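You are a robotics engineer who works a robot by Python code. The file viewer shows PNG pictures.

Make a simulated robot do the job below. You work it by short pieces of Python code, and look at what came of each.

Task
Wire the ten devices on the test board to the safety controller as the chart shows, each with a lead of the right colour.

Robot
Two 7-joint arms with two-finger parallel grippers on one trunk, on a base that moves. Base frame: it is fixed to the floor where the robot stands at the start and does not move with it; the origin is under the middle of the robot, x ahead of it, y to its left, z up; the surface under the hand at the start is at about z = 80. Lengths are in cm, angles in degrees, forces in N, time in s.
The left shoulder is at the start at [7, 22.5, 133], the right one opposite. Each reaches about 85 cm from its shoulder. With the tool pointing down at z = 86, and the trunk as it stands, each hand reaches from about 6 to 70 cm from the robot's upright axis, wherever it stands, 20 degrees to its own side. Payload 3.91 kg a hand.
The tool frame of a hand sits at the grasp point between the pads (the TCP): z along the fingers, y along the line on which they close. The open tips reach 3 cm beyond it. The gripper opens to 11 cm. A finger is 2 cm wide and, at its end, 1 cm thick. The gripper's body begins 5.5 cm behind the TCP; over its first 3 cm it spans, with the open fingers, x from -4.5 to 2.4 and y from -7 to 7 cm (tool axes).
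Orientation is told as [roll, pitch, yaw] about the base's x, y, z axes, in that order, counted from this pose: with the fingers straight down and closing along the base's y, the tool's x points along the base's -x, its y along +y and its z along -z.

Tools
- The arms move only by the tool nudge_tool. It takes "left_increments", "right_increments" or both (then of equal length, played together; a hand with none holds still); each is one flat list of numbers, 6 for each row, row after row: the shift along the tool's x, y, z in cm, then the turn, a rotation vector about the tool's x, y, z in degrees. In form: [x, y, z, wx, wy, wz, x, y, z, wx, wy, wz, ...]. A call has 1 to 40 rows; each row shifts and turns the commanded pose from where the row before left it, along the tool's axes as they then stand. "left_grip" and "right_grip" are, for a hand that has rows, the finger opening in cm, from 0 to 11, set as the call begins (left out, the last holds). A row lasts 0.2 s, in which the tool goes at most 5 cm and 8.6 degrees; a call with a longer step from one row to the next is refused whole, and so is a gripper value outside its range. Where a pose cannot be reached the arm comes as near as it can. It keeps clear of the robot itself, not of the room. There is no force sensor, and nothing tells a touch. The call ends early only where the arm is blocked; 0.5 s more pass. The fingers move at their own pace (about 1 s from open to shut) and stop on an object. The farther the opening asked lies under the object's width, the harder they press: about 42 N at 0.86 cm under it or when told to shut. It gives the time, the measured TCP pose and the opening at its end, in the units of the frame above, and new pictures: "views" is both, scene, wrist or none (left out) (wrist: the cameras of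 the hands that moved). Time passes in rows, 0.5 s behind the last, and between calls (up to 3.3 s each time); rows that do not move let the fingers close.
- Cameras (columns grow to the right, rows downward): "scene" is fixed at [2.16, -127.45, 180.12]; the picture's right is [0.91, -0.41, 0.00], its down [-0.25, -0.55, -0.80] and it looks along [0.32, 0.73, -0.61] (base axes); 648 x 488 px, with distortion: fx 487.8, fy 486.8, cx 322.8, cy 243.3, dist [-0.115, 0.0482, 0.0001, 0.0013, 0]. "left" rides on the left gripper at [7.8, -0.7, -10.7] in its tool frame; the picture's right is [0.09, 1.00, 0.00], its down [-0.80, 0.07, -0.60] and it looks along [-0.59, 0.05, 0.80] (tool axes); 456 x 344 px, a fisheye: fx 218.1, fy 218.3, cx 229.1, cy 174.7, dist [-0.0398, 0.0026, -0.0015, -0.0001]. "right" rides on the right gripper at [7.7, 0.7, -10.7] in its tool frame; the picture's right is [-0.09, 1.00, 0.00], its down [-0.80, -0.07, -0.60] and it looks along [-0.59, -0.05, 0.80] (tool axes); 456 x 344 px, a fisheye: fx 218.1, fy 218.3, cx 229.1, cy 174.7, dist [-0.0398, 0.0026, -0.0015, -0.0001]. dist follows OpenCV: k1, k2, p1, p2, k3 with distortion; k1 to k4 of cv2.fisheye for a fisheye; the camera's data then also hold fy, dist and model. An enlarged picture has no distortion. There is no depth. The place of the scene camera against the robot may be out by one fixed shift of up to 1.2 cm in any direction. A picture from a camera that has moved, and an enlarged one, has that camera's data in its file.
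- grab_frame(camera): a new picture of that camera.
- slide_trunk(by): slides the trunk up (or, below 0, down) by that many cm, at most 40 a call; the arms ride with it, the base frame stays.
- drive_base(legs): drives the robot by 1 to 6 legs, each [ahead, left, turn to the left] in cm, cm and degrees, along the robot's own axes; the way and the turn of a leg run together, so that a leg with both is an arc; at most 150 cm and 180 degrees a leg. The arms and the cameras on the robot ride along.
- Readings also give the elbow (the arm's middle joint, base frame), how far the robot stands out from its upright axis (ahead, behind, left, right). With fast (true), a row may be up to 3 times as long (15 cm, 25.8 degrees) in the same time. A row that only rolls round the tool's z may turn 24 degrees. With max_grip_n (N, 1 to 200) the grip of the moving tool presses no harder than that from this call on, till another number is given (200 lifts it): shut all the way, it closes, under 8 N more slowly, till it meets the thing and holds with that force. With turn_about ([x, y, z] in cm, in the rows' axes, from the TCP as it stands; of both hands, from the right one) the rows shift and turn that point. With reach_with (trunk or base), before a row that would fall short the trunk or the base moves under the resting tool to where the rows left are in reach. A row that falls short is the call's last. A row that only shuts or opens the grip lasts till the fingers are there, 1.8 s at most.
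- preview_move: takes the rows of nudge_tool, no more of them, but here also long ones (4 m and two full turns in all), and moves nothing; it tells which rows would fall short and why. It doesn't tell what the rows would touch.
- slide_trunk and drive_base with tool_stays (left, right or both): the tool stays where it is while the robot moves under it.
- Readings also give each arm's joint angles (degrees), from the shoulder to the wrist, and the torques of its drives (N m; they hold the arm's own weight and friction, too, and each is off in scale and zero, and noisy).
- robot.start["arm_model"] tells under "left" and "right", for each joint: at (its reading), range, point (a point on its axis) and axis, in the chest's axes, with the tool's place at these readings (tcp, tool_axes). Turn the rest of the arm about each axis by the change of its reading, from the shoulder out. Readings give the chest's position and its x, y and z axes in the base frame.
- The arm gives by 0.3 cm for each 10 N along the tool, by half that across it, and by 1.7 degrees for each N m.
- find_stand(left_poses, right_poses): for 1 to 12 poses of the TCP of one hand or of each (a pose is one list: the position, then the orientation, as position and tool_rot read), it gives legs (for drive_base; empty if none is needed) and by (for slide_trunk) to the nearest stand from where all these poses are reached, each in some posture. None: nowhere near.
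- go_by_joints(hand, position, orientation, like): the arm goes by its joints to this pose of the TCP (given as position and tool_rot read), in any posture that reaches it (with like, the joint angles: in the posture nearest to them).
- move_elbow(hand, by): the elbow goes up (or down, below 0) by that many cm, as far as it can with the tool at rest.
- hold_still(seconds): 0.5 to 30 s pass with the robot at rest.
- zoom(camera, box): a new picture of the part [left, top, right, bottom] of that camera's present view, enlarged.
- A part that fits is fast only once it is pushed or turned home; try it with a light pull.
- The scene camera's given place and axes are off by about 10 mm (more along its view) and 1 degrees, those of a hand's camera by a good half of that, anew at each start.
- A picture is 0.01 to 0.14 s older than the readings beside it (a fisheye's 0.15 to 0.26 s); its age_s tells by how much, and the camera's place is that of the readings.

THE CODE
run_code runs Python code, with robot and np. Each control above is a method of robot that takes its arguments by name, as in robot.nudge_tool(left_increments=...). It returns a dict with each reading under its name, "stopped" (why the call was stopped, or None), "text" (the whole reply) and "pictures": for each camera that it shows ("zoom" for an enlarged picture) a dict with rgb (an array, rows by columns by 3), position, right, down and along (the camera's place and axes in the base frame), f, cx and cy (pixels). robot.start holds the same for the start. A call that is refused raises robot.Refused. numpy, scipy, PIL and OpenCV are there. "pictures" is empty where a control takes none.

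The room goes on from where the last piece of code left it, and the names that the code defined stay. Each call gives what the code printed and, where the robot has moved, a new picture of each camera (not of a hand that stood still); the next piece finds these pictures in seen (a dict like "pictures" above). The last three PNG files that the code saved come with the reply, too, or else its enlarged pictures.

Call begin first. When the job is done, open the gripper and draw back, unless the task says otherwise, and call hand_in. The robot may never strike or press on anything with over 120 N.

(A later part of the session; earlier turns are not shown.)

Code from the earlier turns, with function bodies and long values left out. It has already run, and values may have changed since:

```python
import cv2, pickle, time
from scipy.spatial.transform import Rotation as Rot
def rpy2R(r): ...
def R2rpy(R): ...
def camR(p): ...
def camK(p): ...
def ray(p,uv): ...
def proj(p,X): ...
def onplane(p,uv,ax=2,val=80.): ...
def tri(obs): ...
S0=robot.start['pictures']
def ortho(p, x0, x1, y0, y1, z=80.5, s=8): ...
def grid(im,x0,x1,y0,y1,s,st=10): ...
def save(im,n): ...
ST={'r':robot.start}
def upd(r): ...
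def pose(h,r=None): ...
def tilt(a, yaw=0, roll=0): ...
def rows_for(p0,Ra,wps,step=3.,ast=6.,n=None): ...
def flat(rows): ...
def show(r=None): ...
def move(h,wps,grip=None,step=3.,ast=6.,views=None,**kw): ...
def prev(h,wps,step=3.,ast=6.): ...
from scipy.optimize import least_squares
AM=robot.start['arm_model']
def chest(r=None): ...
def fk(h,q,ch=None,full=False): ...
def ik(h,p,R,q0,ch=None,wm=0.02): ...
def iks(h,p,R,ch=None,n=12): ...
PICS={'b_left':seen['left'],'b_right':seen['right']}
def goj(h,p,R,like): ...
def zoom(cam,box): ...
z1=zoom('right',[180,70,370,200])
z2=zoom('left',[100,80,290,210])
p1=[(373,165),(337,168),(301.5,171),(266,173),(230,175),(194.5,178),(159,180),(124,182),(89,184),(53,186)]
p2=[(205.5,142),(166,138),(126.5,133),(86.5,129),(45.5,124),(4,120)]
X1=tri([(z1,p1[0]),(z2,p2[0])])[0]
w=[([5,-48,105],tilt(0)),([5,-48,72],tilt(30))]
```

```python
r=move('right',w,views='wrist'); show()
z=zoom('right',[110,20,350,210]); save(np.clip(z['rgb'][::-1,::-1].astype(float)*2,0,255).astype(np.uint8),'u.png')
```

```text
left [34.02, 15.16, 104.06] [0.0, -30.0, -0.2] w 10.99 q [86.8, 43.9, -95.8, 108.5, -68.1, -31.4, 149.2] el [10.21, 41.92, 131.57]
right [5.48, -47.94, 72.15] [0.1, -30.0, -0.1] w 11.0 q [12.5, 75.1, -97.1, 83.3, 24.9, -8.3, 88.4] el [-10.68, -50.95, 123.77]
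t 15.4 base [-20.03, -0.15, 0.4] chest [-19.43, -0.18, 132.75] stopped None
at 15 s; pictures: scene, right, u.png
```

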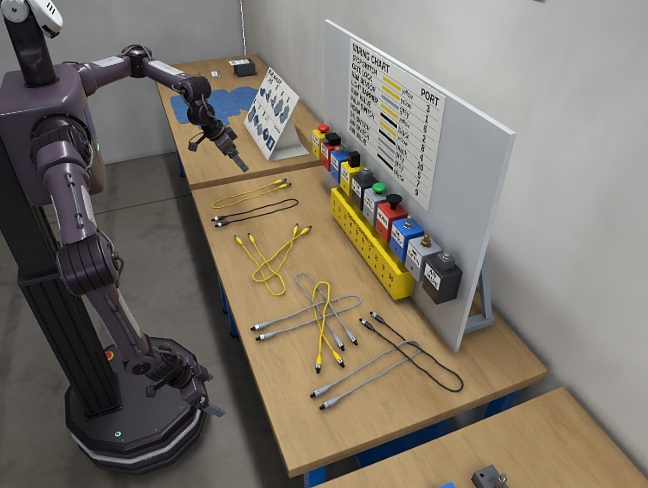

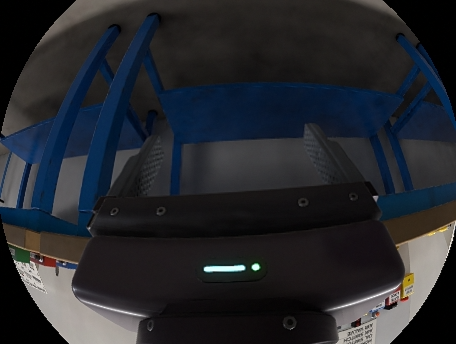

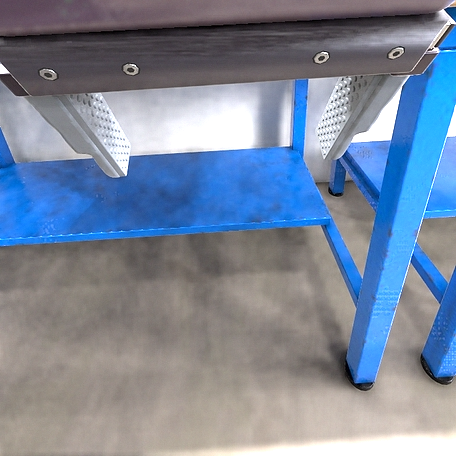

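```python
r=move('right',[([5,-48,105],tilt(0)),([22,-40,108],tilt(20))]); show()
r=move('left',[([26,22,112],tilt(15))]); show()
r=upd(robot.drive_base(legs=[[14,0,0]])); show()
for h,p,R in [('left',[66,36,118],tilt(25,-70)),('right',[66,-78,112],tilt(25,70))]:
    print(prev(h,[(p,R)]))
```

```text
left [33.95, 15.15, 104.08] [0.1, -29.9, -0.2] w 10.99 q [86.5, 43.9, -96.0, 108.5, -67.8, -31.8, 149.2] el [9.96, 41.96, 131.67]
right [21.77, -40.01, 107.84] [-0.2, -20.0, 0.0] w 11.0 q [28.7, 99.5, -34.4, 123.9, -63.5, -6.2, 119.2] el [-13.18, -52.32, 137.26]
t 19.6 base [-20.03, -0.14, 0.4] chest [-19.41, -0.14, 133.19] stopped None
left [26.17, 21.85, 111.96] [0.2, -15.1, 0.2] w 10.99 q [113.9, 55.7, -108.2, 121.3, -78.2, -1.6, 154.6] el [4.26, 46.46, 139.86]
right [21.91, -39.89, 107.86] [-0.2, -19.8, 0.0] w 11.0 q [29.0, 99.0, -33.7, 123.7, -64.6, -6.1, 119.3] el [-12.99, -52.17, 136.88]
t 21.3 base [-20.04, -0.15, 0.4] chest [-19.4, -0.09, 132.89] stopped None
left [40.09, 21.64, 111.78] [0.2, -14.9, 0.1] w 10.99 q [114.1, 56.1, -108.0, 122.1, -78.5, -1.6, 155.1] el [17.89, 46.45, 139.91]
right [35.7, -40.0, 107.7] [-0.2, -19.8, -0.3] w 11.0 q [29.1, 100.0, -34.2, 124.4, -63.7, -5.7, 119.6] el [0.43, -52.34, 137.3]
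t 22.6 base [-6.13, 0.26, 0.3] chest [-5.09, 0.02, 132.89] stopped None
left hand would fall short: row 12 (row 12: joint 3 at its end (1 is at the shoulder); short by 2.2 cm and 5.0 degrees; another posture of the arm reaches the last pose; with reach_with the robot looks for a place from which the rows are in reach)
right hand would fall short: row 10, 11, 12, 13, 14, 15, 16, 17 (row 10: joint 3 at its end (1 is at the shoulder); short by 1.3 cm and 2.0 degrees; no clear posture reaches the last pose from here; it does with the base 21.2 cm ahead and -21.2 to the left; with reach_with the robot looks for a place from which the rows are in reach)
at 23 s; pictures: scene, right, left
```

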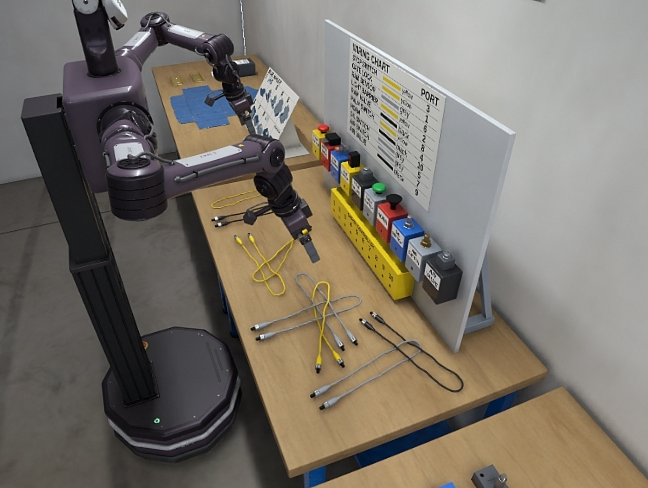

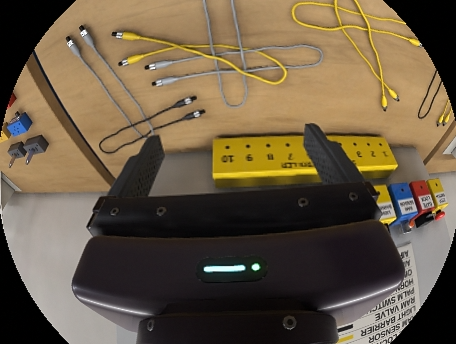

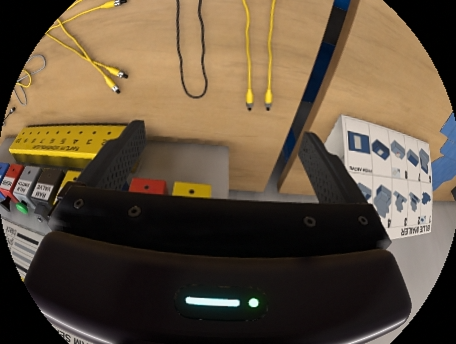

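```python
print(tri([(seen['left'],(229,146)),(z2,(396,165))]))
print('top corner',tri([(S0['scene'],(326,20)),(S0['right'],(425,252))]))
print('card',tri([(S0['scene'],(270,67)),(seen['left'],(430,233))]), tri([(S0['scene'],(268,160)),(seen['left'],(342,115))]))
c,C=chest()
for dx in [0,6,12]:
  for p,R in [([70,34,120],tilt(0,-90)),([72,34,118],tilt(0,-90,-30)),([74,34,122],tilt(0,-90,-45))]:
    q,e,m=ik('left',np.array(p,float),R,ST['r']['left_joint angles'],(c+[dx,0,0],C)); print(dx,p,R[:,2],q.round(0),round(e,2),round(m), p+R@[7.8,-.7,-10.7])
```

```text
(array([69.7 , 23.72, 78.19]), [0.3173609977583572, 0.3173609977583702])
top corner (array([ 51.47, -12.71, 139.52]), [13.76647262497335, 13.766472624973368])
card (array([ 76.8 , 102.32, 105.12]), [1.5845563793366328, 1.584556379336647]) (array([53.18, 46.47, 85.28]), [1.9423760892787436, 1.9423760892787485])
0 [70, 34, 120] [ 0.  0. -1.] [ 108.   10. -147.   22.  -71.   54.   17.] 7.67 0 [ 69.3  41.8 130.7]
0 [72, 34, 118] [-0.5  -0.   -0.87] [ 107.   10. -147.   28.  -84.   55.   10.] 19.75 0 [ 76.74  41.8  127.62]
0 [74, 34, 122] [-0.71 -0.   -0.71] [ 111.   12. -147.   36.  -84.   56.   13.] 27.59 0 [ 81.07  41.8  130.06]
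6 [70, 34, 120] [ 0.  0. -1.] [ 110.   11. -147.   25.  -80.   54.   11.] 3.63 0 [ 69.3  41.8 130.7]
6 [72, 34, 118] [-0.5  -0.   -0.87] [ 110.   13. -147.   37.  -84.   55.   13.] 15.95 0 [ 76.74  41.8  127.62]
6 [74, 34, 122] [-0.71 -0.   -0.71] [ 114.   15. -147.   44.  -84.   57.   16.] 24.1 0 [ 81.07  41.8  130.06]
12 [70, 34, 120] [ 0.  0. -1.] [ 117.   17. -147.   40.  -81.   53.   14.] 0.01 0 [ 69.3  41.8 130.7]
12 [72, 34, 118] [-0.5  -0.   -0.87] [ 115.   17. -147.   47.  -84.   55.   16.] 12.58 0 [ 76.74  41.8  127.62]
12 [74, 34, 122] [-0.71 -0.   -0.71] [ 118.   18. -147.   53.  -84.   58.   19.] 20.97 0 [ 81.07  41.8  130.06]
at 23 s; pictures: none, as the robot has not moved
```

```python
r=move('left',[([42,33,122],tilt(0,-45))]); show()
r=upd(robot.drive_base(legs=[[13,-3,0]])); show()
w=[([60,35,120],tilt(0,-80)),([73,35,118],tilt(0,-80))]
print(prev('left',w))
```

```text
left [41.69, 33.18, 122.17] [0.0, -0.2, -45.0] w 10.99 q [144.8, 49.1, -137.5, 98.3, -84.0, 31.8, 81.4] el [14.09, 44.31, 149.42]
right [35.47, -39.94, 107.98] [-0.1, -20.0, -0.3] w 11.0 q [28.9, 99.1, -33.9, 123.8, -64.2, -6.1, 119.2] el [0.88, -52.24, 136.92]
t 24.8 base [-6.17, 0.26, 0.3] chest [-5.65, -0.07, 132.98] stopped None
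left [55.13, 30.0, 122.21] [0.0, -0.1, -45.0] w 10.99 q [144.6, 48.8, -137.5, 97.9, -83.9, 31.9, 81.4] el [27.12, 41.24, 149.22]
right [48.65, -42.98, 107.67] [-0.3, -19.9, -0.4] w 11.0 q [28.9, 99.0, -33.9, 123.7, -64.3, -6.2, 119.2] el [13.55, -55.13, 136.65]
t 26.8 base [6.64, -2.72, 0.0] chest [7.64, -3.04, 133.06] stopped None
left hand would fall short: row 11 (row 11: joint 3, 5 at its end (1 is at the shoulder); short by 2.1 cm and 0.0 degrees; another posture of the arm reaches the last pose; with reach_with the robot looks for a place from which the rows are in reach)
at 27 s; pictures: scene, right, left
```

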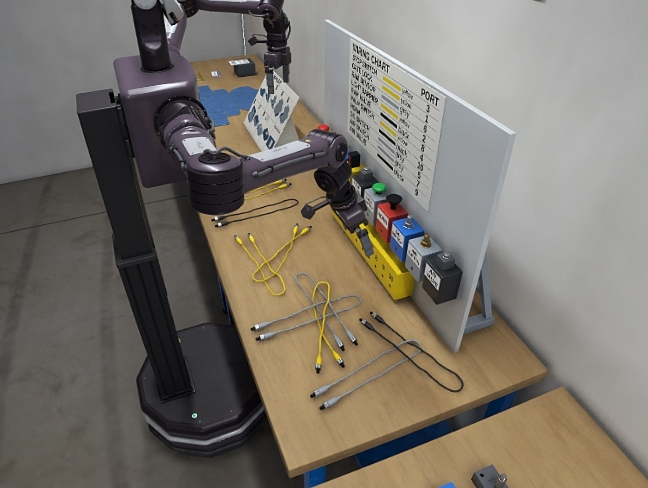

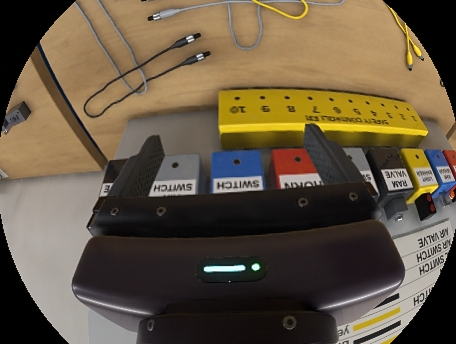

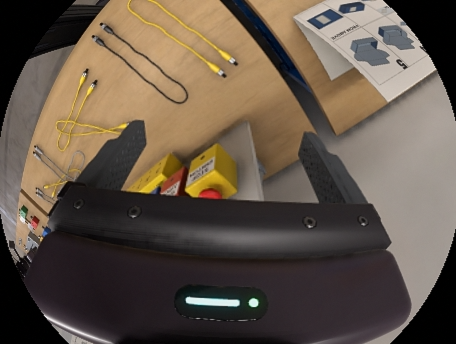

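```python
w=[([60,35,120],tilt(0,-80)),([70.5,35,118],tilt(0,-80))]
r=move('left',w,views='wrist'); show()
zoom('left',[150,80,330,220]);
```

```text
STOPPED stopped in row 10 (left hand): the arm was blocked; the commanded pose is now the measured one
left [70.21, 35.28, 118.31] [-0.1, 0.0, -79.7] w 10.99 q [114.2, 20.1, -147.1, 36.0, -81.2, 51.6, 18.3] el [40.84, 28.84, 143.23]
right [48.17, -42.96, 108.01] [-0.2, -20.0, -0.2] w 11.0 q [28.9, 99.0, -33.9, 123.7, -64.4, -6.2, 119.2] el [13.55, -55.13, 136.65]
t 29.5 base [6.63, -2.72, 0.0] chest [7.19, -2.92, 133.07] stopped stopped in row 10 (left hand): the arm was blocked; the commanded pose is now the measured one
at 30 s; pictures: scene, right, left, 050_zoom.png
```

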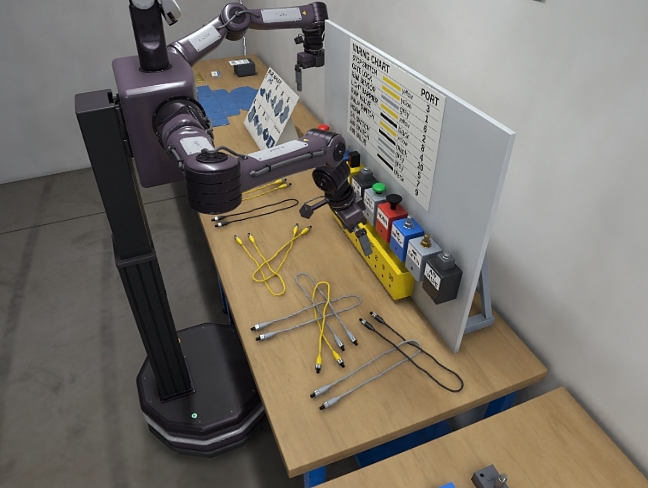

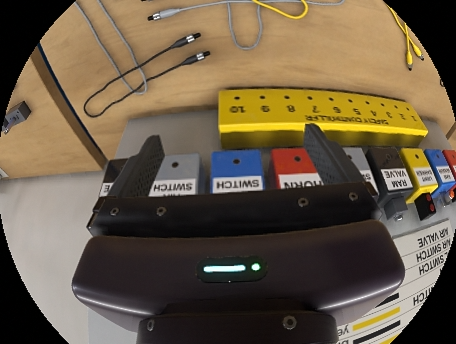

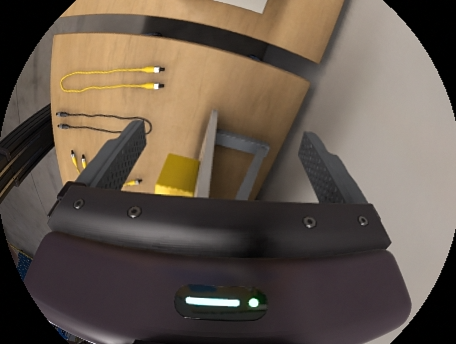

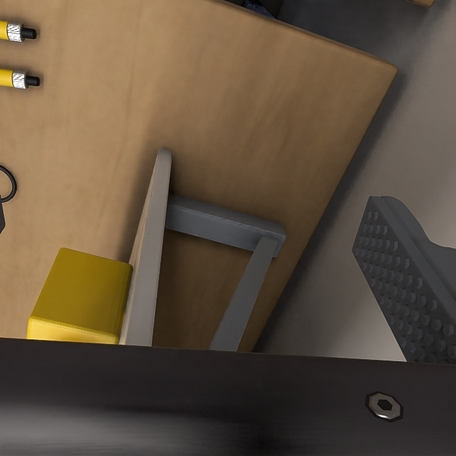

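```python
for w in [[([68,38,116],tilt(0,-75)),([69,37,112],tilt(30,-75))],[([66,38,116],tilt(0,-75)),([68,36,112],tilt(30,-85))]]:
    print(prev('left',w))
```

```text
every row is in reach
every row is in reach
at 30 s; pictures: scene
```

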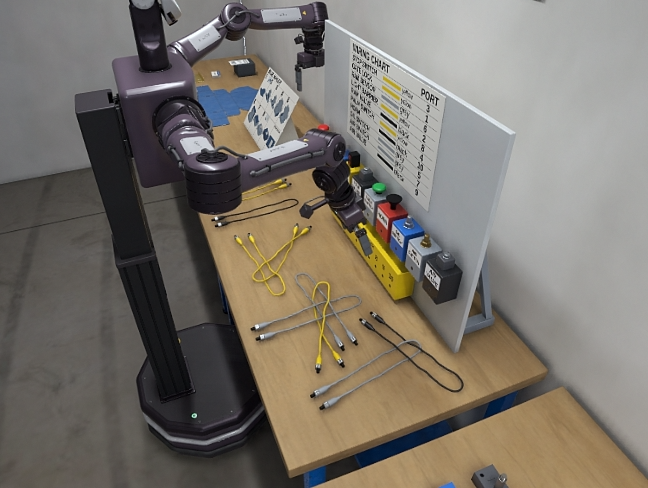

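```python
w=[([67,36,118],tilt(0,-78)),([70,33,117],tilt(32,-85))]
print(prev('left',w))
r=move('left',w,views='wrist',step=2,ast=5); show()
zoom('left',[170,110,300,210]);
```

```text
every row is in reach
left [70.15, 32.83, 116.8] [0.0, -31.9, -85.7] w 10.99 q [111.0, 31.7, -140.3, 37.6, -69.5, 72.8, 15.3] el [39.13, 34.02, 141.16]
right [48.43, -42.96, 107.84] [-0.1, -20.0, -0.3] w 11.0 q [29.0, 99.4, -33.9, 124.0, -64.2, -6.0, 119.4] el [13.59, -55.3, 137.37]
t 32.3 base [6.64, -2.72, 0.0] chest [7.38, -3.16, 132.94] stopped None
at 32 s; pictures: scene, left, 057_zoom.png
```

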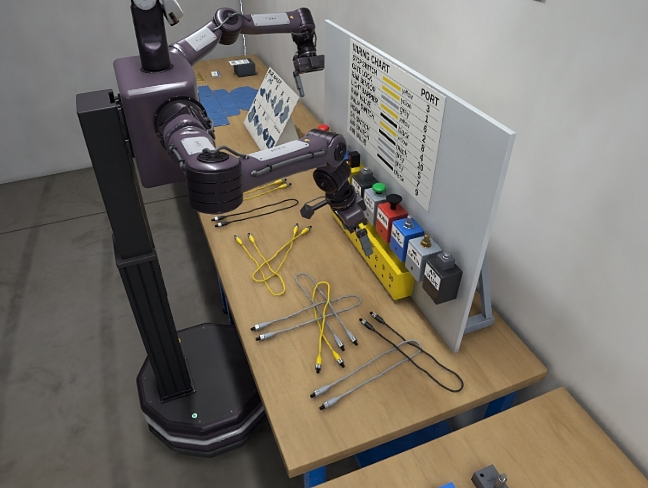

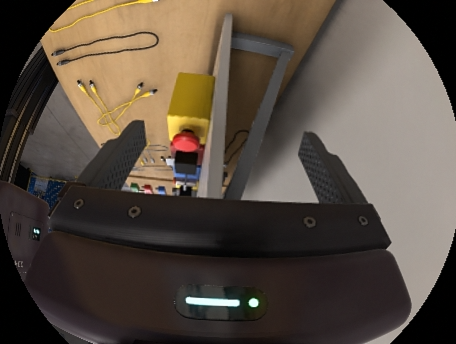

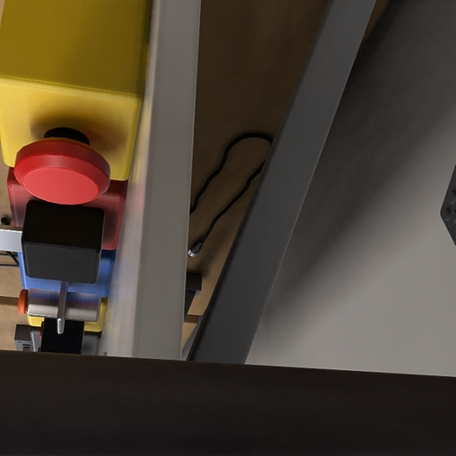

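```python
zb=zoom('left',[205,120,265,185]); PICS['zb']=zb; PICS['Lb']=seen['left']
save(np.clip(255*(zb['rgb']/255.)**0.6,0,255).astype(np.uint8),'zb.png')
L=seen['left']
im=ortho(L,55,95,-90,40,80.3,8); save(grid(np.clip(255*(im/255.)**0.6,0,255).astype(np.uint8),55,95,-90,40,8),'ob.png')
```

```text
at 32 s; pictures: zb.png, ob.png
```

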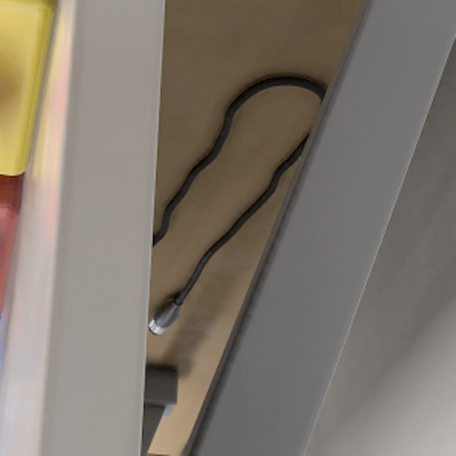

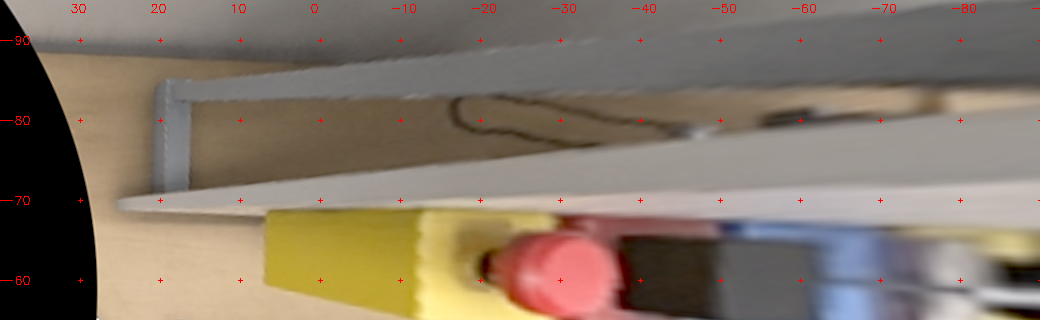

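```python
r=move('left',[([66,36,119],tilt(10,-78)),([50,32,120],tilt(5,-45)),([44,28,118],tilt(5,-20))]); 
r=move('right',[([42,-48,112],tilt(10,0))]); show()
c,C=chest()
print(AM['right']['point'])
```

```text
left [43.85, 27.88, 118.03] [-0.3, -4.7, -19.7] w 10.99 q [161.6, 69.8, -144.4, 129.5, -84.8, 22.5, 121.2] el [19.32, 47.31, 143.13]
right [42.16, -48.05, 111.95] [-0.2, -9.9, -0.2] w 11.0 q [33.1, 113.3, -35.8, 123.1, -69.4, 11.8, 113.8] el [9.58, -53.32, 142.88]
t 37.3 base [6.64, -2.72, 0.0] chest [7.2, -3.13, 132.94] stopped None
[[6.52, -15.26, 0.07], [6.52, -22.26, 0.08], [5.74, -29.17, 5.8], [5.88, -45.21, 19.5], [31.83, -33.86, 15.69], [34.62, -37.74, 9.91], [34.65, -37.75, 4.41]]
at 37 s; pictures: scene, right, left
```

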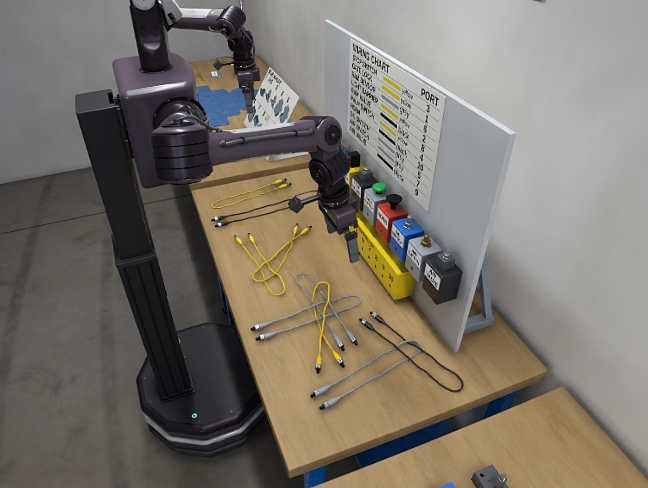

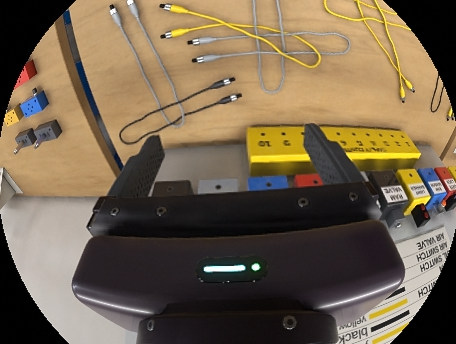

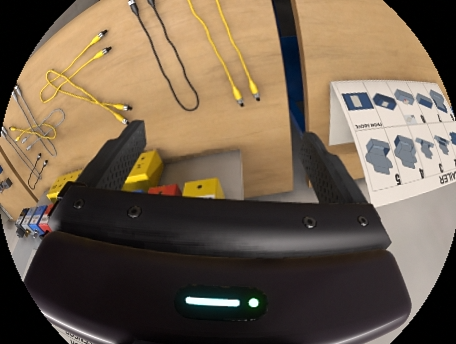

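```python
r=upd(robot.drive_base(legs=[[-15,0,0]]))
r=move('left',[([34,20,106],tilt(25,-10))])
r=move('right',[([48,-25,95],tilt(45,0))],views='wrist'); show()
z=zoom('right',[200,100,280,180]); 
z=zoom('right',[150,60,310,220]); 
```

```text
left [34.39, 20.04, 105.97] [0.0, -25.1, -10.0] w 10.99 q [113.2, 70.0, -122.1, 134.2, -61.1, -21.1, 138.9] el [10.26, 46.98, 136.85]
right [48.08, -24.9, 95.15] [0.2, -44.8, -0.2] w 11.0 q [26.3, 52.7, -51.6, 105.9, -19.8, -49.9, 82.8] el [8.56, -48.71, 116.56]
t 45.0 base [-7.89, -3.49, -0.3] chest [-7.59, -2.98, 133.25] stopped None
at 45 s; pictures: scene, right, left, 066_zoom.png, 067_zoom.png
```

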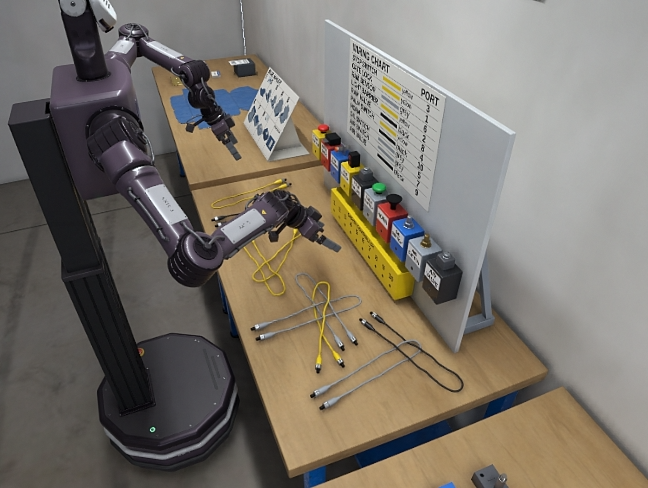

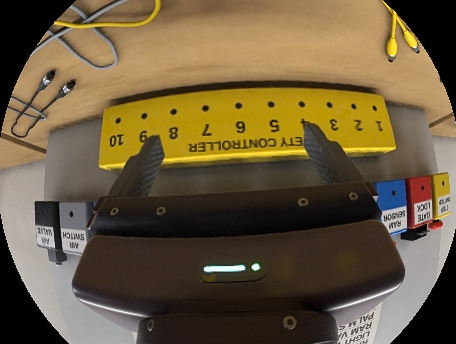

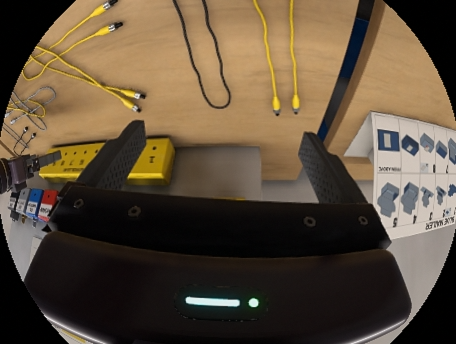

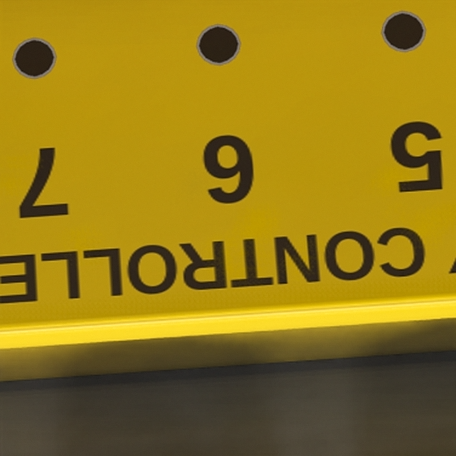

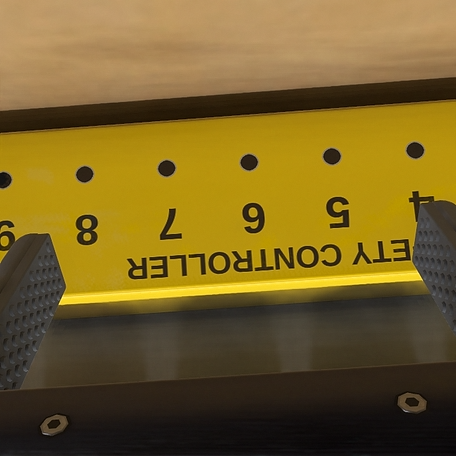

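```python
DATA=[]
def snap(h,zbox=None):
    r=upd(robot.grab_frame(camera=h)); p=dict(r['pictures'][h]); p['h']=h
    p['tool']=pose(h); return p
r=robot.grab_frame(camera='right'); print(r.keys()); print(r['text'])
poses=[([48,-25,95],tilt(45,0)),([48,-12,92],tilt(40,15)),([46,-2,98],tilt(55,10,10)),([44,-8,106],tilt(50,0)),([46,-22,108],tilt(40,-15,-10)),
([47,-40,107],tilt(45,0,10)),([44,-52,104],tilt(55,10)),([48,-42,93],tilt(35,-15)),([50,-33,90],tilt(25,0)),([38,-33,92],tilt(30,20,-10)),([36,-20,98],tilt(45,-20,15)),([40,-20,104],tilt(25,0))]
print(prev('right',poses[:6]))
```

```text
dict_keys(['stopped', 'text', 'taken', 'pictures'])
taken
every row is in reach
at 45 s; pictures: scene
```

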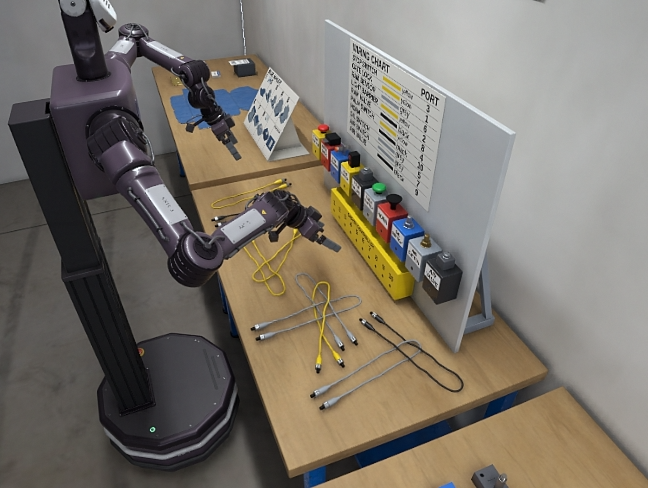

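```python
def still(t=0.6): return upd(robot.hold_still(seconds=t))
def snap(h,box=None):
    p=dict(robot.grab_frame(camera=h)['pictures'][h]) if box is None else dict(zoom(h,box))
    p['h']=h; p['tool']=pose(h); p['q']=ST['r'][h+'_joint angles']; return p
t0=time.time()
for P,R in poses:
    r=move('right',[(P,R)],step=4,ast=8)
    a=pose('right')[0]; still(1.0); b=pose('right')[0]
    DATA.append(snap('right')); print(P,a-P,b-P,ST['r']['right_joint angles'])
print(time.time()-t0)
save(np.vstack([np.hstack([d['rgb'] for d in DATA[i:i+4]]) for i in (0,4,8)]),'m.png')
```

```text
[48, -25, 95] [-0.11 -0.02  0.03] [-0.14 -0.07  0.05] [26.1, 53.1, -52.3, 106.0, -18.1, -49.8, 81.9]
[48, -12, 92] [-0.15 -0.02 -0.26] [-0.14 -0.01 -0.27] [33.2, 36.7, -59.5, 96.9, -25.6, -49.7, 76.0]
[46, -2, 98] [-0.03 -0.04  0.16] [-0.08 -0.08  0.19] [37.2, 31.0, -75.6, 104.3, 10.8, -55.8, 68.7]
[44, -8, 106] [ 0.4  -0.02 -0.21] [ 0.34  0.   -0.06] [33.9, 32.4, -61.3, 117.3, 0.7, -81.4, 65.5]
[46, -22, 108] [-0.29 -0.07  0.01] [-0.27 -0.07  0.01] [20.1, 28.2, -31.6, 117.6, -2.6, -97.9, 46.4]
[47, -40, 107] [ 0.   -0.01 -0.22] [ 0.02  0.04 -0.21] [8.9, 28.8, 23.9, 105.4, -77.0, -44.5, 74.0]
[44, -52, 104] [ 0.33 -0.03  0.25] [ 0.34 -0.02  0.25] [-5.4, 35.5, 36.4, 95.6, -63.0, -21.2, 41.0]
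[48, -42, 93] [-0.14  0.5  -0.16] [-0.08  0.28 -0.16] [2.5, 25.8, 7.6, 94.4, -35.6, -58.8, 50.3]
[50, -33, 90] [-0.17  0.12  0.02] [-0.25  0.08  0.13] [13.3, 18.0, 3.2, 84.5, -48.8, -65.2, 46.5]
[38, -33, 92] [-0.08 -0.04 -0.13] [-0.1  -0.03 -0.14] [-13.9, 28.3, 8.1, 112.8, -50.9, -54.1, 38.1]
[36, -20, 98] [ 0.05 -0.23  0.13] [ 0.07 -0.25  0.15] [-8.3, 34.9, -42.1, 127.4, 47.1, -61.7, 31.9]
[40, -20, 104] [0.1  0.19 0.05] [ 0.07  0.08 -0.05] [0.6, -2.3, -4.1, 123.3, -21.9, -99.5, 24.1]
24.169727325439453
at 77 s; pictures: scene, right, m.png
```

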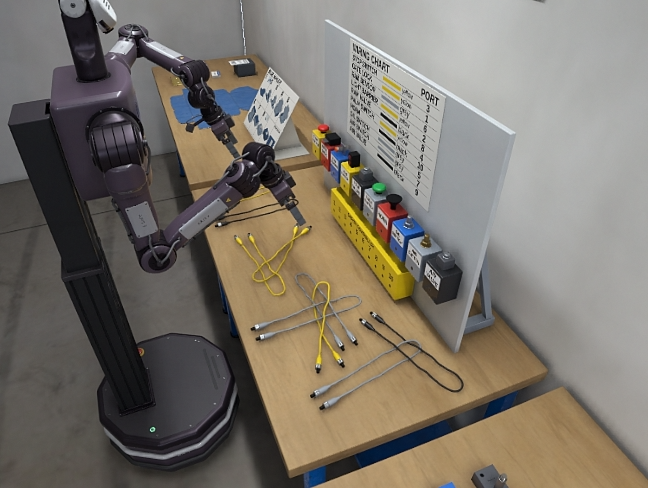

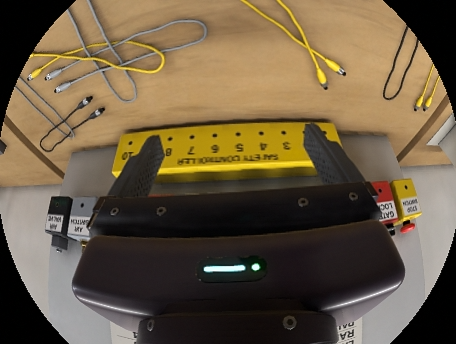

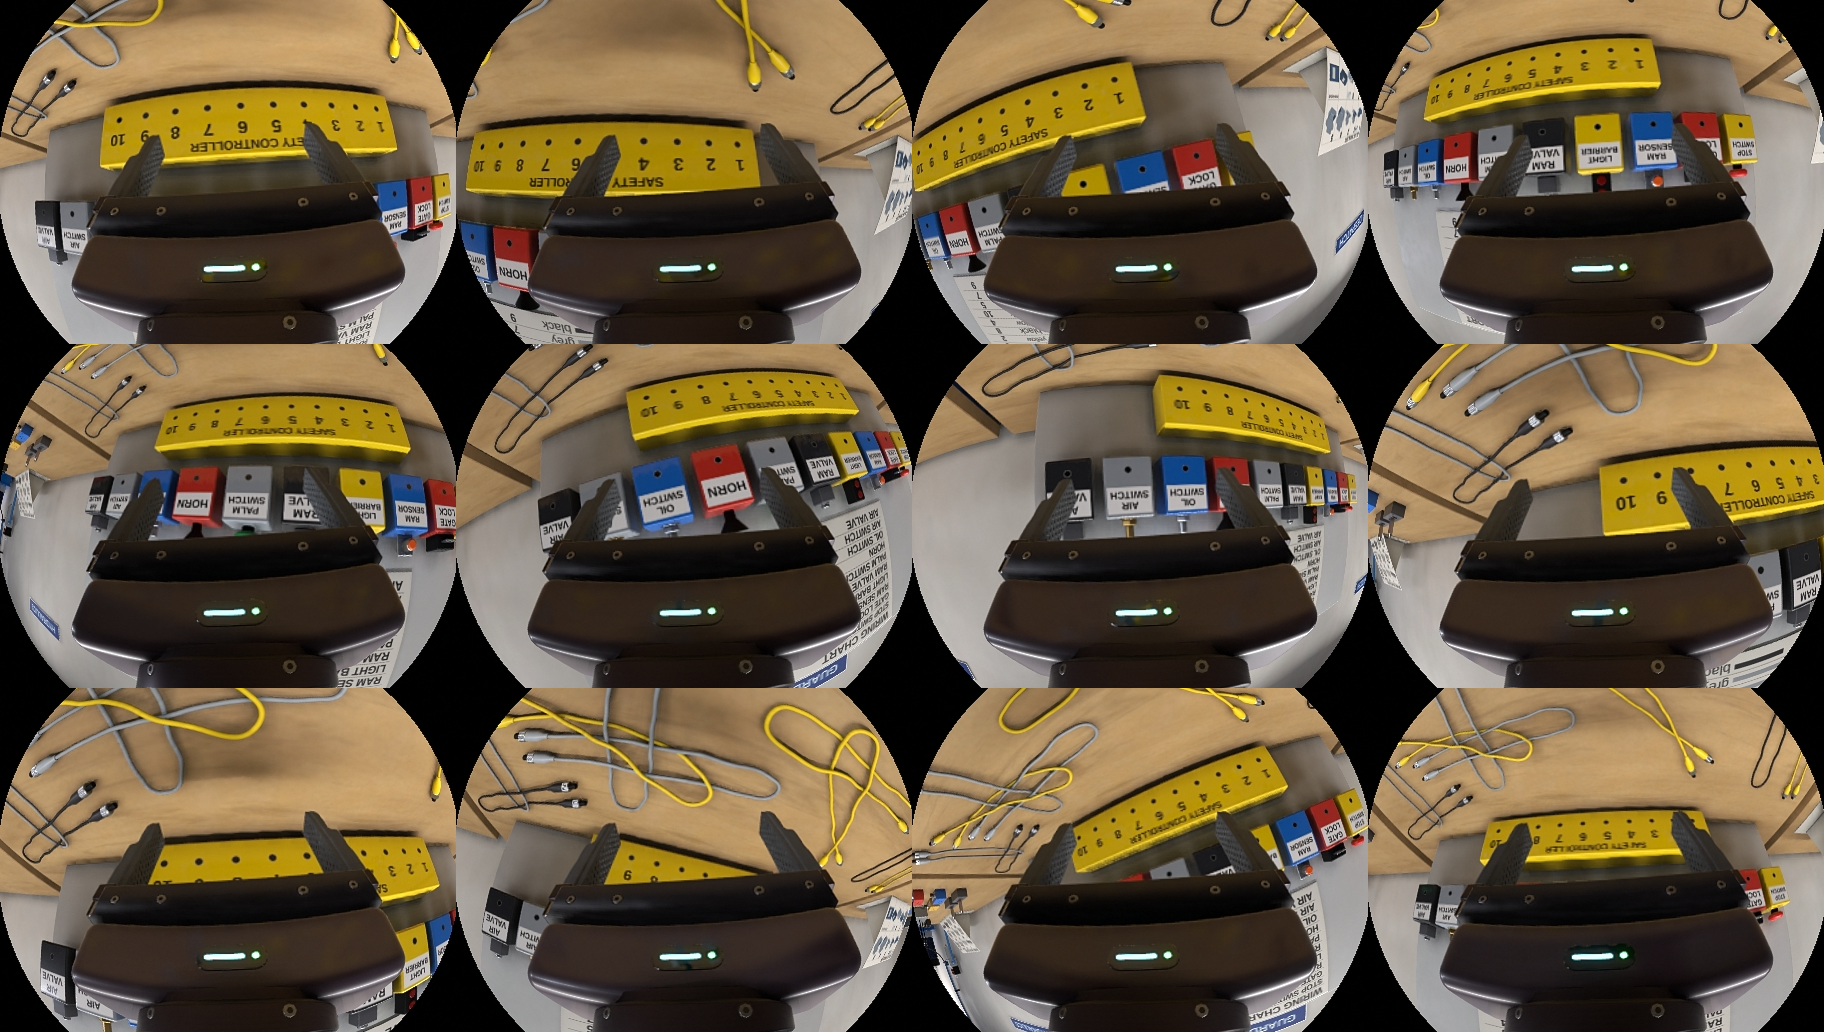

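```python
DEV=['STOP','GATE','RAMS','LIGHT','RAMV','PALM','HORN','OIL','AIRS','AIRV']
H={}
for i in range(10): H['p%d'%(i+1)]=np.array([61.4-0.2*i,-1.4-4.5*i,84.0])
for j,n in enumerate(DEV): H[n]=np.array([62.2-0.38*j,16.5-8.55*j,97.8])
CAL={'left':np.zeros(6),'right':np.zeros(6)}
def cor(p,c=None):
    if 'h' not in p or p.get('cor'): return p
    c=CAL[p['h']] if c is None else c
    R=camR(p); U,_,V=np.linalg.svd(R); R=U@V
    R2=R@Rot.from_rotvec(c[3:6],degrees=True).as_matrix()
    o=dict(p); o['position']=np.array(p['position'])+R@c[:3]; o['right'],o['down'],o['along']=R2.T; o['cor']=True
    return o
NB=np.array([1,0,0.]); UB=np.array([0,-1,0.]); ZB=np.array([0,0,1.])
def patch(p,X,half=1.6,s=20,u=None,v=None):
    u=UB if u is None else u; v=-ZB if v is None else v
    g=(np.arange(int(2*half*s)+1)/s-half); A,B=np.meshgrid(g,g)
    P=X+A.reshape(-1,1)*u+B.reshape(-1,1)*v
    uv=proj(p,P).astype(np.float32)
    return cv2.remap(p['rgb'],uv[:,0].reshape(A.shape),uv[:,1].reshape(A.shape),cv2.INTER_CUBIC),g
def findhole(p,X,search=1.0,dark=False,s=20):
    if (X-p['position'])@p['along']<3: return None
    im,g=patch(p,X,search+0.8,s)
    gr=im.astype(np.float32).max(2)
    k=np.arange(-16,17)/20; rr=np.hypot(*np.meshgrid(k,k))
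    T=(np.exp(-((rr-0.49)/0.09)**2) if dark else np.clip((rr-0.46)/0.12+.5,0,1)).astype(np.float32)
    m=cv2.matchTemplate(gr,T,cv2.TM_CCOEFF_NORMED); _,v,_,(i,j)=cv2.minMaxLoc(m)
    if not(0<i<m.shape[1]-1 and 0<j<m.shape[0]-1): return None
    di=0.5*(m[j,i-1]-m[j,i+1])/(m[j,i-1]-2*v+m[j,i+1]); dj=0.5*(m[j-1,i]-m[j+1,i])/(m[j-1,i]-2*v+m[j+1,i])
    Y=X+((i+di+16)/s+g[0])*UB-((j+dj+16)/s+g[0])*ZB
    return Y,v,proj(p,Y)[0]
def collect(D,search,thr=0.85):
    ob=[]
    for k,d in enumerate(D):
        p=cor(d)
        for n,X in H.items():
            v=X-p['position']
            if v[0]/np.linalg.norm(v)<0.6: continue
            dk=n in('RAMV','AIRV')
            o=findhole(p,X,search,dk)
            if o and o[1]>(0.6 if dk else thr): ob.append((k,n,o[2],o[1],o[0]-X))
    return ob
ob=collect(DATA,1.3); print(len(ob))
def bundle(D,ob,hands=('right',),sig=(0.05,0.1)):
    names=sorted(set(o[1] for o in ob)); nh=len(hands)
    def un(x): return {h:x[6*i:6*i+6] for i,h in enumerate(hands)},{n:x[6*nh+3*i:6*nh+3*i+3] for i,n in enumerate(names)},x[6*nh+3*len(names):].reshape(-1,6)
    by={}
    for o in ob: by.setdefault(o[0],[]).append(o)
    def f(x):
        c,P,e=un(x); out=[]
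        for k,os in by.items():
            p=cor(D[k],c[D[k]['h']]+e[k]); out.append(((proj(p,[P[o[1]] for o in os])-[o[2] for o in os])*218/p['f']).ravel()/0.15)
        out.append((e/np.repeat(sig,3)).ravel()); out.append(x[:6*nh]/1.0); out.append(np.concatenate([P[n]-H[n] for n in names])/2)
        return np.concatenate(out)
    x0=np.r_[np.concatenate([CAL[h] for h in hands]),np.concatenate([H[n] for n in names]),np.zeros(6*len(D))]
    s=least_squares(f,x0,loss='soft_l1',f_scale=1.5,max_nfev=30); c,P,e=un(s.x)
    print('px rms',np.sqrt(np.mean(s.fun[:2*len(ob)]**2))*0.15,'med',np.median(np.abs(s.fun[:2*len(ob)]))*.15); 
    return c,P,e
c,P,e=bundle(DATA,ob); print(c); print(e)
CAL.update(c); H.update(P)
ob=collect(DATA,0.6); print(len(ob))
c,P,e=bundle(DATA,ob); print(c); print(e)
CAL.update(c); H.update(P)
for n in H: print(n,H[n],sum(o[1]==n for o in ob))
```

```text
112
px rms 0.3746226098840197 med 0.023177333371587058
{'right': array([-0.07,  0.49, -0.82, -0.74,  0.05,  0.01])}
[[-0.01  0.01  0.01 -0.01 -0.01  0.07]
 [-0.03  0.01  0.04 -0.03 -0.04 -0.04]
 [-0.02  0.01 -0.03  0.01 -0.05 -0.03]
 [ 0.02  0.04 -0.06  0.02  0.    0.03]
 [ 0.03 -0.03  0.03  0.04  0.04 -0.04]
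 [ 0.03 -0.02 -0.04  0.02  0.1  -0.03]
 [ 0.01  0.01  0.02 -0.04  0.2   0.02]
 [-0.03 -0.01  0.02  0.03 -0.03 -0.07]
 [-0.02 -0.05  0.02  0.07 -0.07  0.09]
 [-0.01  0.02  0.01 -0.06  0.29  0.03]
 [ 0.01  0.02 -0.01 -0.06  0.04 -0.01]
 [ 0.    0.    0.09  0.    0.01 -0.01]]
143
px rms 0.33668147894856776 med 0.025462867666925206
{'right': array([-0.09,  0.66, -0.73, -0.77,  0.14,  0.02])}
[[-0.01  0.    0.02 -0.   -0.05  0.06]
 [-0.06  0.01  0.04 -0.02 -0.05 -0.06]
 [-0.02 -0.   -0.02  0.05 -0.   -0.02]
 [ 0.03  0.04 -0.09  0.02 -0.    0.04]
 [ 0.02 -0.02  0.01  0.03  0.04 -0.03]
 [ 0.04 -0.01 -0.03  0.02  0.07 -0.04]
 [ 0.02 -0.01  0.02 -0.05 -0.01  0.02]
 [-0.04 -0.01  0.02  0.02 -0.03 -0.07]
 [-0.05 -0.03  0.    0.05 -0.09  0.07]
 [ 0.02  0.01  0.01 -0.06  0.06  0.06]
 [ 0.05  0.01 -0.01 -0.03  0.06 -0.  ]
 [-0.01  0.   -0.   -0.03 -0.01 -0.02]]
p1 [62.64 -0.78 84.53] 6
p2 [62.5  -5.38 84.52] 7
p3 [62.33 -9.98 84.5 ] 9
p4 [ 62.17 -14.58  84.49] 10
p5 [ 62.   -19.18  84.49] 9
p6 [ 61.82 -23.78  84.48] 11
p7 [ 61.66 -28.39  84.48] 12
p8 [ 61.5  -32.99  84.47] 11
p9 [ 61.32 -37.59  84.47] 11
p10 [ 61.17 -42.19  84.46] 9
STOP [63.3  17.22 98.75] 3
GATE [62.89  8.58 98.76] 6
RAMS [62.6  -0.   98.74] 6
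LIGHT [62.3  -8.59 98.73] 5
RAMV [ 61.99 -17.17  98.71] 5
PALM [ 61.7  -25.79  98.69] 7
HORN [ 61.39 -34.39  98.69] 5
OIL [ 61.09 -43.01  98.68] 4
AIRS [ 60.8  -51.62  98.66] 5
AIRV [ 60.47 -60.22  98.64] 2
at 77 s; pictures: none, as the robot has not moved
```

```python
def survey(h,ps):
    for P,R in ps:
        t=prev(h,[(P,R)])
        if 'every row' not in t: print('skip',P,t[:90]); continue
        r=move(h,[(P,R)],step=4,ast=8); still(0.8); DATA.append(snap(h)); print(P,ST['r'][h+'_joint angles'])
survey('right',[([50,-30,100],tilt(40,45)),([50,-40,96],tilt(45,55,0)),([46,-25,100],tilt(60,20,25)),([46,-25,100],tilt(65,0,-25)),([48,-20,98],tilt(40,-45)),([42,-45,108],tilt(25,0))])
survey('left',[([44,12,104],tilt(35,-10)),([48,5,94],tilt(40,-15)),([50,0,92],tilt(30,-45)),([48,-5,100],tilt(45,-55)),([48,-8,102],tilt(55,-25,15)),([48,5,104],tilt(55,0,-20)),([48,10,98],tilt(50,15,0)),([50,-10,92],tilt(40,-10,0)),([40,15,106],tilt(35,-20))])
```

```text
skip [50, -30, 100] right hand would fall short: row 1, 2, 3, 4, 5, 6, 7, 8 (row 1: the arm would meet the rob
skip [50, -40, 96] right hand would fall short: row 1, 2, 3, 4, 5, 6, 7, 8, 9, 10 (row 1: the arm would meet 
skip [46, -25, 100] right hand would fall short: row 2, 4, 5, 6, 7, 8 (row 2: the arm would meet the robot's b
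[46, -25, 100] [38.4, 52.9, -88.3, 111.3, 55.3, -56.3, 21.1]
[48, -20, 98] [44.1, 25.3, -76.3, 89.7, 66.5, -101.9, 41.0]
[42, -45, 108] [15.9, 11.6, 18.2, 109.4, 45.9, -109.8, -60.9]
[44, 12, 104] [103.1, 47.5, -118.6, 118.0, -49.0, -30.0, 143.0]
[48, 5, 94] [89.5, 30.4, -125.3, 99.4, -25.6, -36.0, 131.3]
[50, 0, 92] [88.3, 23.0, -123.4, 83.4, -27.1, -6.7, 105.4]
[48, -5, 100] [93.0, 30.1, -121.2, 96.8, -15.4, -8.2, 97.0]
[48, -8, 102] [86.0, 16.8, -113.3, 99.2, -30.6, -56.9, 117.8]
[48, 5, 104] [84.2, 45.1, -112.4, 114.7, -12.3, -52.8, 134.0]
[48, 10, 98] [66.1, 36.2, -91.5, 101.9, -52.2, -69.5, 148.4]
[50, -10, 92] [68.7, 8.5, -99.6, 74.8, -39.5, -47.2, 127.3]
[40, 15, 106] [81.2, 67.3, -92.1, 126.8, -53.2, -29.0, 119.4]
at 109 s; pictures: scene, right, left
```

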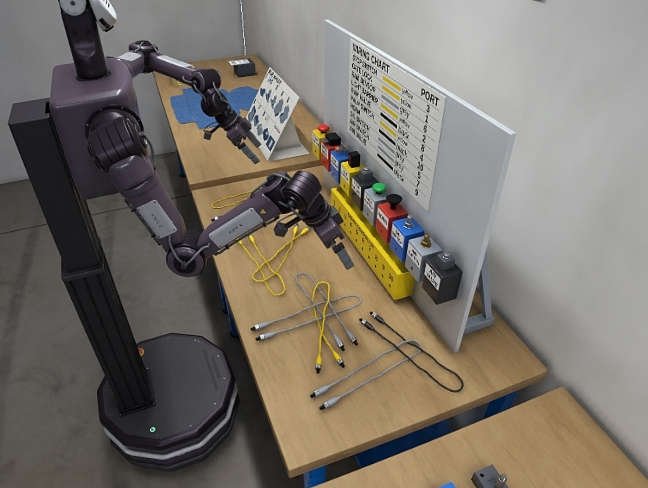

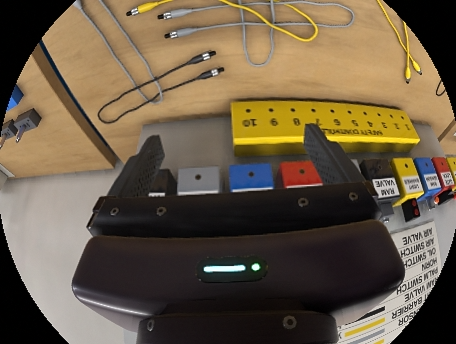

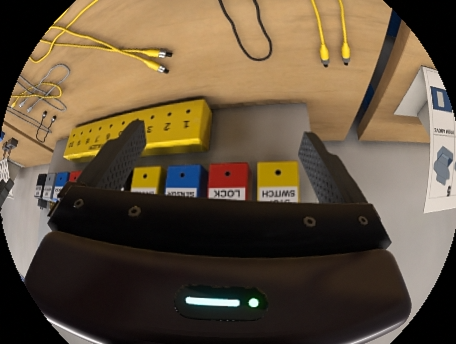

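```python
for srch in (1.3,0.5):
    ob=collect(DATA,srch); print(len(ob))
    c,P,e=bundle(DATA,ob,('right','left'),(0.03,0.06)); print(c); CAL.update(c); H.update(P)
print(e.std(0)); print(np.abs(e).max(0))
for n in H: print(n,H[n],sum(o[1]==n for o in ob))
# camera in tool
CT={}
for h in ('left','right'):
    Rs=[];ts=[]
    for d in DATA:
        if d['h']==h:
            p,R=d['tool']; Rs.append(R.T@camR(d)); ts.append(R.T@(d['position']-p))
    CT[h]=(np.mean(ts,0),Rot.from_matrix(Rs).mean().as_matrix()); print(h,CT[h][0],np.std(ts,0))
r=upd(robot.move_elbow(hand='right',by=25)); show()
```

```text
201
px rms 0.29136198267416946 med 0.03119549154989944
{'right': array([-0.21,  0.6 , -0.71, -0.79,  0.11, -0.02]), 'left': array([ 0.42,  0.53,  0.9 , -0.82,  0.07,  0.29])}
243
px rms 0.050843880883180766 med 0.02936730817941612
{'right': array([-0.2 ,  0.63, -0.72, -0.73,  0.11, -0.01]), 'left': array([ 0.47,  0.58,  0.87, -0.78,  0.01,  0.31])}
[0.03 0.04 0.03 0.06 0.06 0.03]
[0.06 0.11 0.09 0.15 0.14 0.1 ]
p1 [62.62 -0.91 84.47] 15
p2 [62.47 -5.5  84.46] 18
p3 [ 62.3  -10.1   84.45] 20
p4 [ 62.15 -14.7   84.44] 20
p5 [ 61.99 -19.3   84.43] 15
p6 [ 61.8  -23.9   84.43] 15
p7 [ 61.64 -28.5   84.42] 17
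p8 [ 61.48 -33.1   84.42] 15
p9 [ 61.3  -37.7   84.42] 13
p10 [ 61.14 -42.3   84.42] 11
STOP [63.2  17.04 98.69] 8
GATE [62.88  8.46 98.69] 13
RAMS [62.61 -0.11 98.67] 11
LIGHT [62.31 -8.7  98.67] 11
RAMV [ 62.01 -17.3   98.65] 9
PALM [ 61.7  -25.91  98.64] 10
HORN [ 61.38 -34.51  98.64] 7
OIL [ 61.06 -43.1   98.63] 6
AIRS [ 60.77 -51.7   98.63] 7
AIRV [ 60.46 -60.3   98.61] 2
left [  7.73  -0.79 -10.68] [0.12 0.07 0.08]
right [  7.77   0.63 -10.65] [0.11 0.09 0.08]
left [39.87, 15.23, 105.74] [-0.3, -34.8, -19.5] w 10.99 q [84.9, 67.3, -95.4, 127.1, -53.0, -28.2, 120.5] el [12.69, 46.37, 131.33]
right [42.0, -45.25, 107.7] [0.2, -25.0, 0.0] w 11.0 q [15.6, 22.6, 8.3, 106.2, 69.8, -115.4, -72.9] el [8.23, -37.31, 106.81]
t 110.4 base [-7.89, -3.49, -0.3] chest [-7.47, -3.06, 132.94] stopped None
at 110 s; pictures: scene
```

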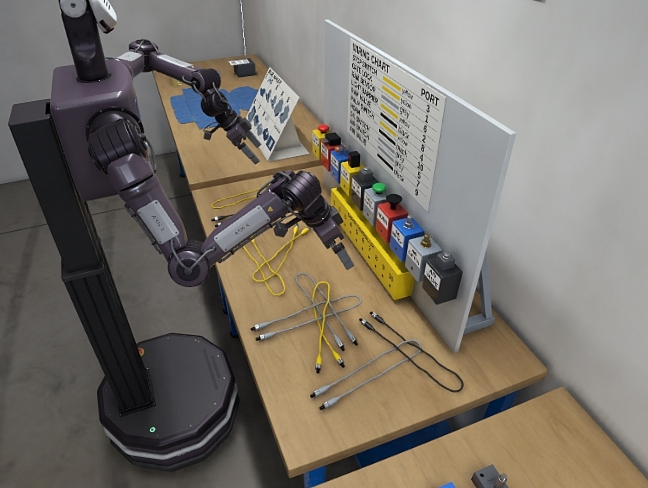

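```python
def toolpose(p):
    # tool pose from a picture's (uncorrected) camera pose
    t,Rc=CT[p['h']]; R=camR(p); U,_,V=np.linalg.svd(R); R=U@V@Rc.T
    return np.array(p['position'])-R@t,R
def jpath(h,q1):
    q0=np.array(ST['r'][h+'_joint angles']); 
    for s in np.linspace(0,1,7):
        P,T,pts=fk(h,q0+(q1-q0)*s,None,True); print(P.round(0),T[:,2].round(1),'wrist',pts[5].round(0),'elb',pts[3].round(0))
Pg=np.array([32,-48,110.]); Rg=tilt(10,0)
q,e,m=ik('right',Pg,Rg,[25,95,-30,115,-65,0,115]); print(q,e,m); jpath('right',q)
```

```text
[  0.54 116.97 -14.83 115.01 -56.33  14.19 117.81] 0.0007498693311485836 27.667578860144936
[ 41. -45. 108.] [ 0.4  0.  -0.9] wrist [ 33. -45. 125.] elb [  8. -37. 107.]
[ 43. -56. 116.] [ 0.4 -0.6 -0.7] wrist [ 35. -45. 129.] elb [  6. -44. 111.]
[ 48. -58. 126.] [ 0.6 -0.7 -0.2] wrist [ 36. -44. 131.] elb [  4. -50. 116.]
[ 53. -52. 130.] [ 0.9 -0.5 -0. ] wrist [ 36. -43. 130.] elb [  2. -53. 123.]
[ 53. -45. 124.] [ 1.  -0.1 -0.3] wrist [ 35. -43. 129.] elb [  1. -55. 131.]
[ 46. -44. 114.] [ 0.7  0.1 -0.7] wrist [ 32. -45. 128.] elb [  1. -55. 139.]
[ 32. -48. 110.] [ 0.2  0.  -1. ] wrist [ 29. -48. 129.] elb [  1. -52. 146.]
at 110 s; pictures: none, as the robot has not moved
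```

```python
r=upd(robot.drive_base(legs=[[-8,0,0]]))
r=goj('right',Pg-[8,0,0],Rg,q); show()
def fakecam(h,P,R):
    t,Rc=CT[h]; p=dict(DATA[0]); p['h']=h; p['position']=np.array(P)+R@t; p['right'],p['down'],p['along']=(R@Rc).T; return cor(p)
fc=fakecam('right',[5.48,-47.94,72.15],rpy2R([0.1,-30,-0.1]))
print('legs',onplane(fc,[(155,17),(115,27),(400,36)],2,0))
print('shelf',onplane(fc,[(160,92),(290,83),(400,96)],2,20))
# scene calibration
SC=dict(S0['scene']); SC['h']='scene'; CAL['scene']=np.zeros(6)
zs=dict(zoom('scene',[300,110,480,320])); zs['h']='scene'
print(proj(zs,[H[n] for n in H]).round(1))
```

```text
left [32.01, 15.14, 105.78] [0.1, -34.9, -19.8] w 10.99 q [84.7, 67.0, -95.5, 127.0, -52.9, -28.7, 120.4] el [4.9, 46.51, 131.61]
right [24.09, -48.05, 110.02] [0.0, -9.9, 0.1] w 11.0 q [2.7, 115.0, -15.5, 115.7, -58.5, 12.7, 117.3] el [-7.79, -52.91, 145.55]
t 117.2 base [-15.77, -2.59, -0.5] chest [-15.57, -3.06, 133.19] stopped None
legs [[ 23.89 -73.74   0.  ]
 [ 22.68 -90.8    0.  ]
 [ 27.71  33.46   0.  ]]
shelf [[ 47.21 -74.82  20.  ]
 [ 48.58 -26.41  20.  ]
 [ 50.96  31.78  20.  ]]
[[192.6 253. ]
 [204.7 269.1]
 [217.2 285.9]
 [230.3 303.5]
 [243.9 321.8]
 [258.  340.9]
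 [272.9 360.9]
 [288.5 381.8]
 [304.7 403.7]
 [321.8 426.7]
 [148.8 118. ]
 [169.2 142.7]
 [191.5 169.3]
 [215.6 198.2]
 [241.7 229.5]
 [270.  263.7]
 [301.  301. ]
 [335.  342. ]
 [372.6 387.2]
 [414.2 437.4]]
at 117 s; pictures: scene, right, left, 165_zoom.png
```

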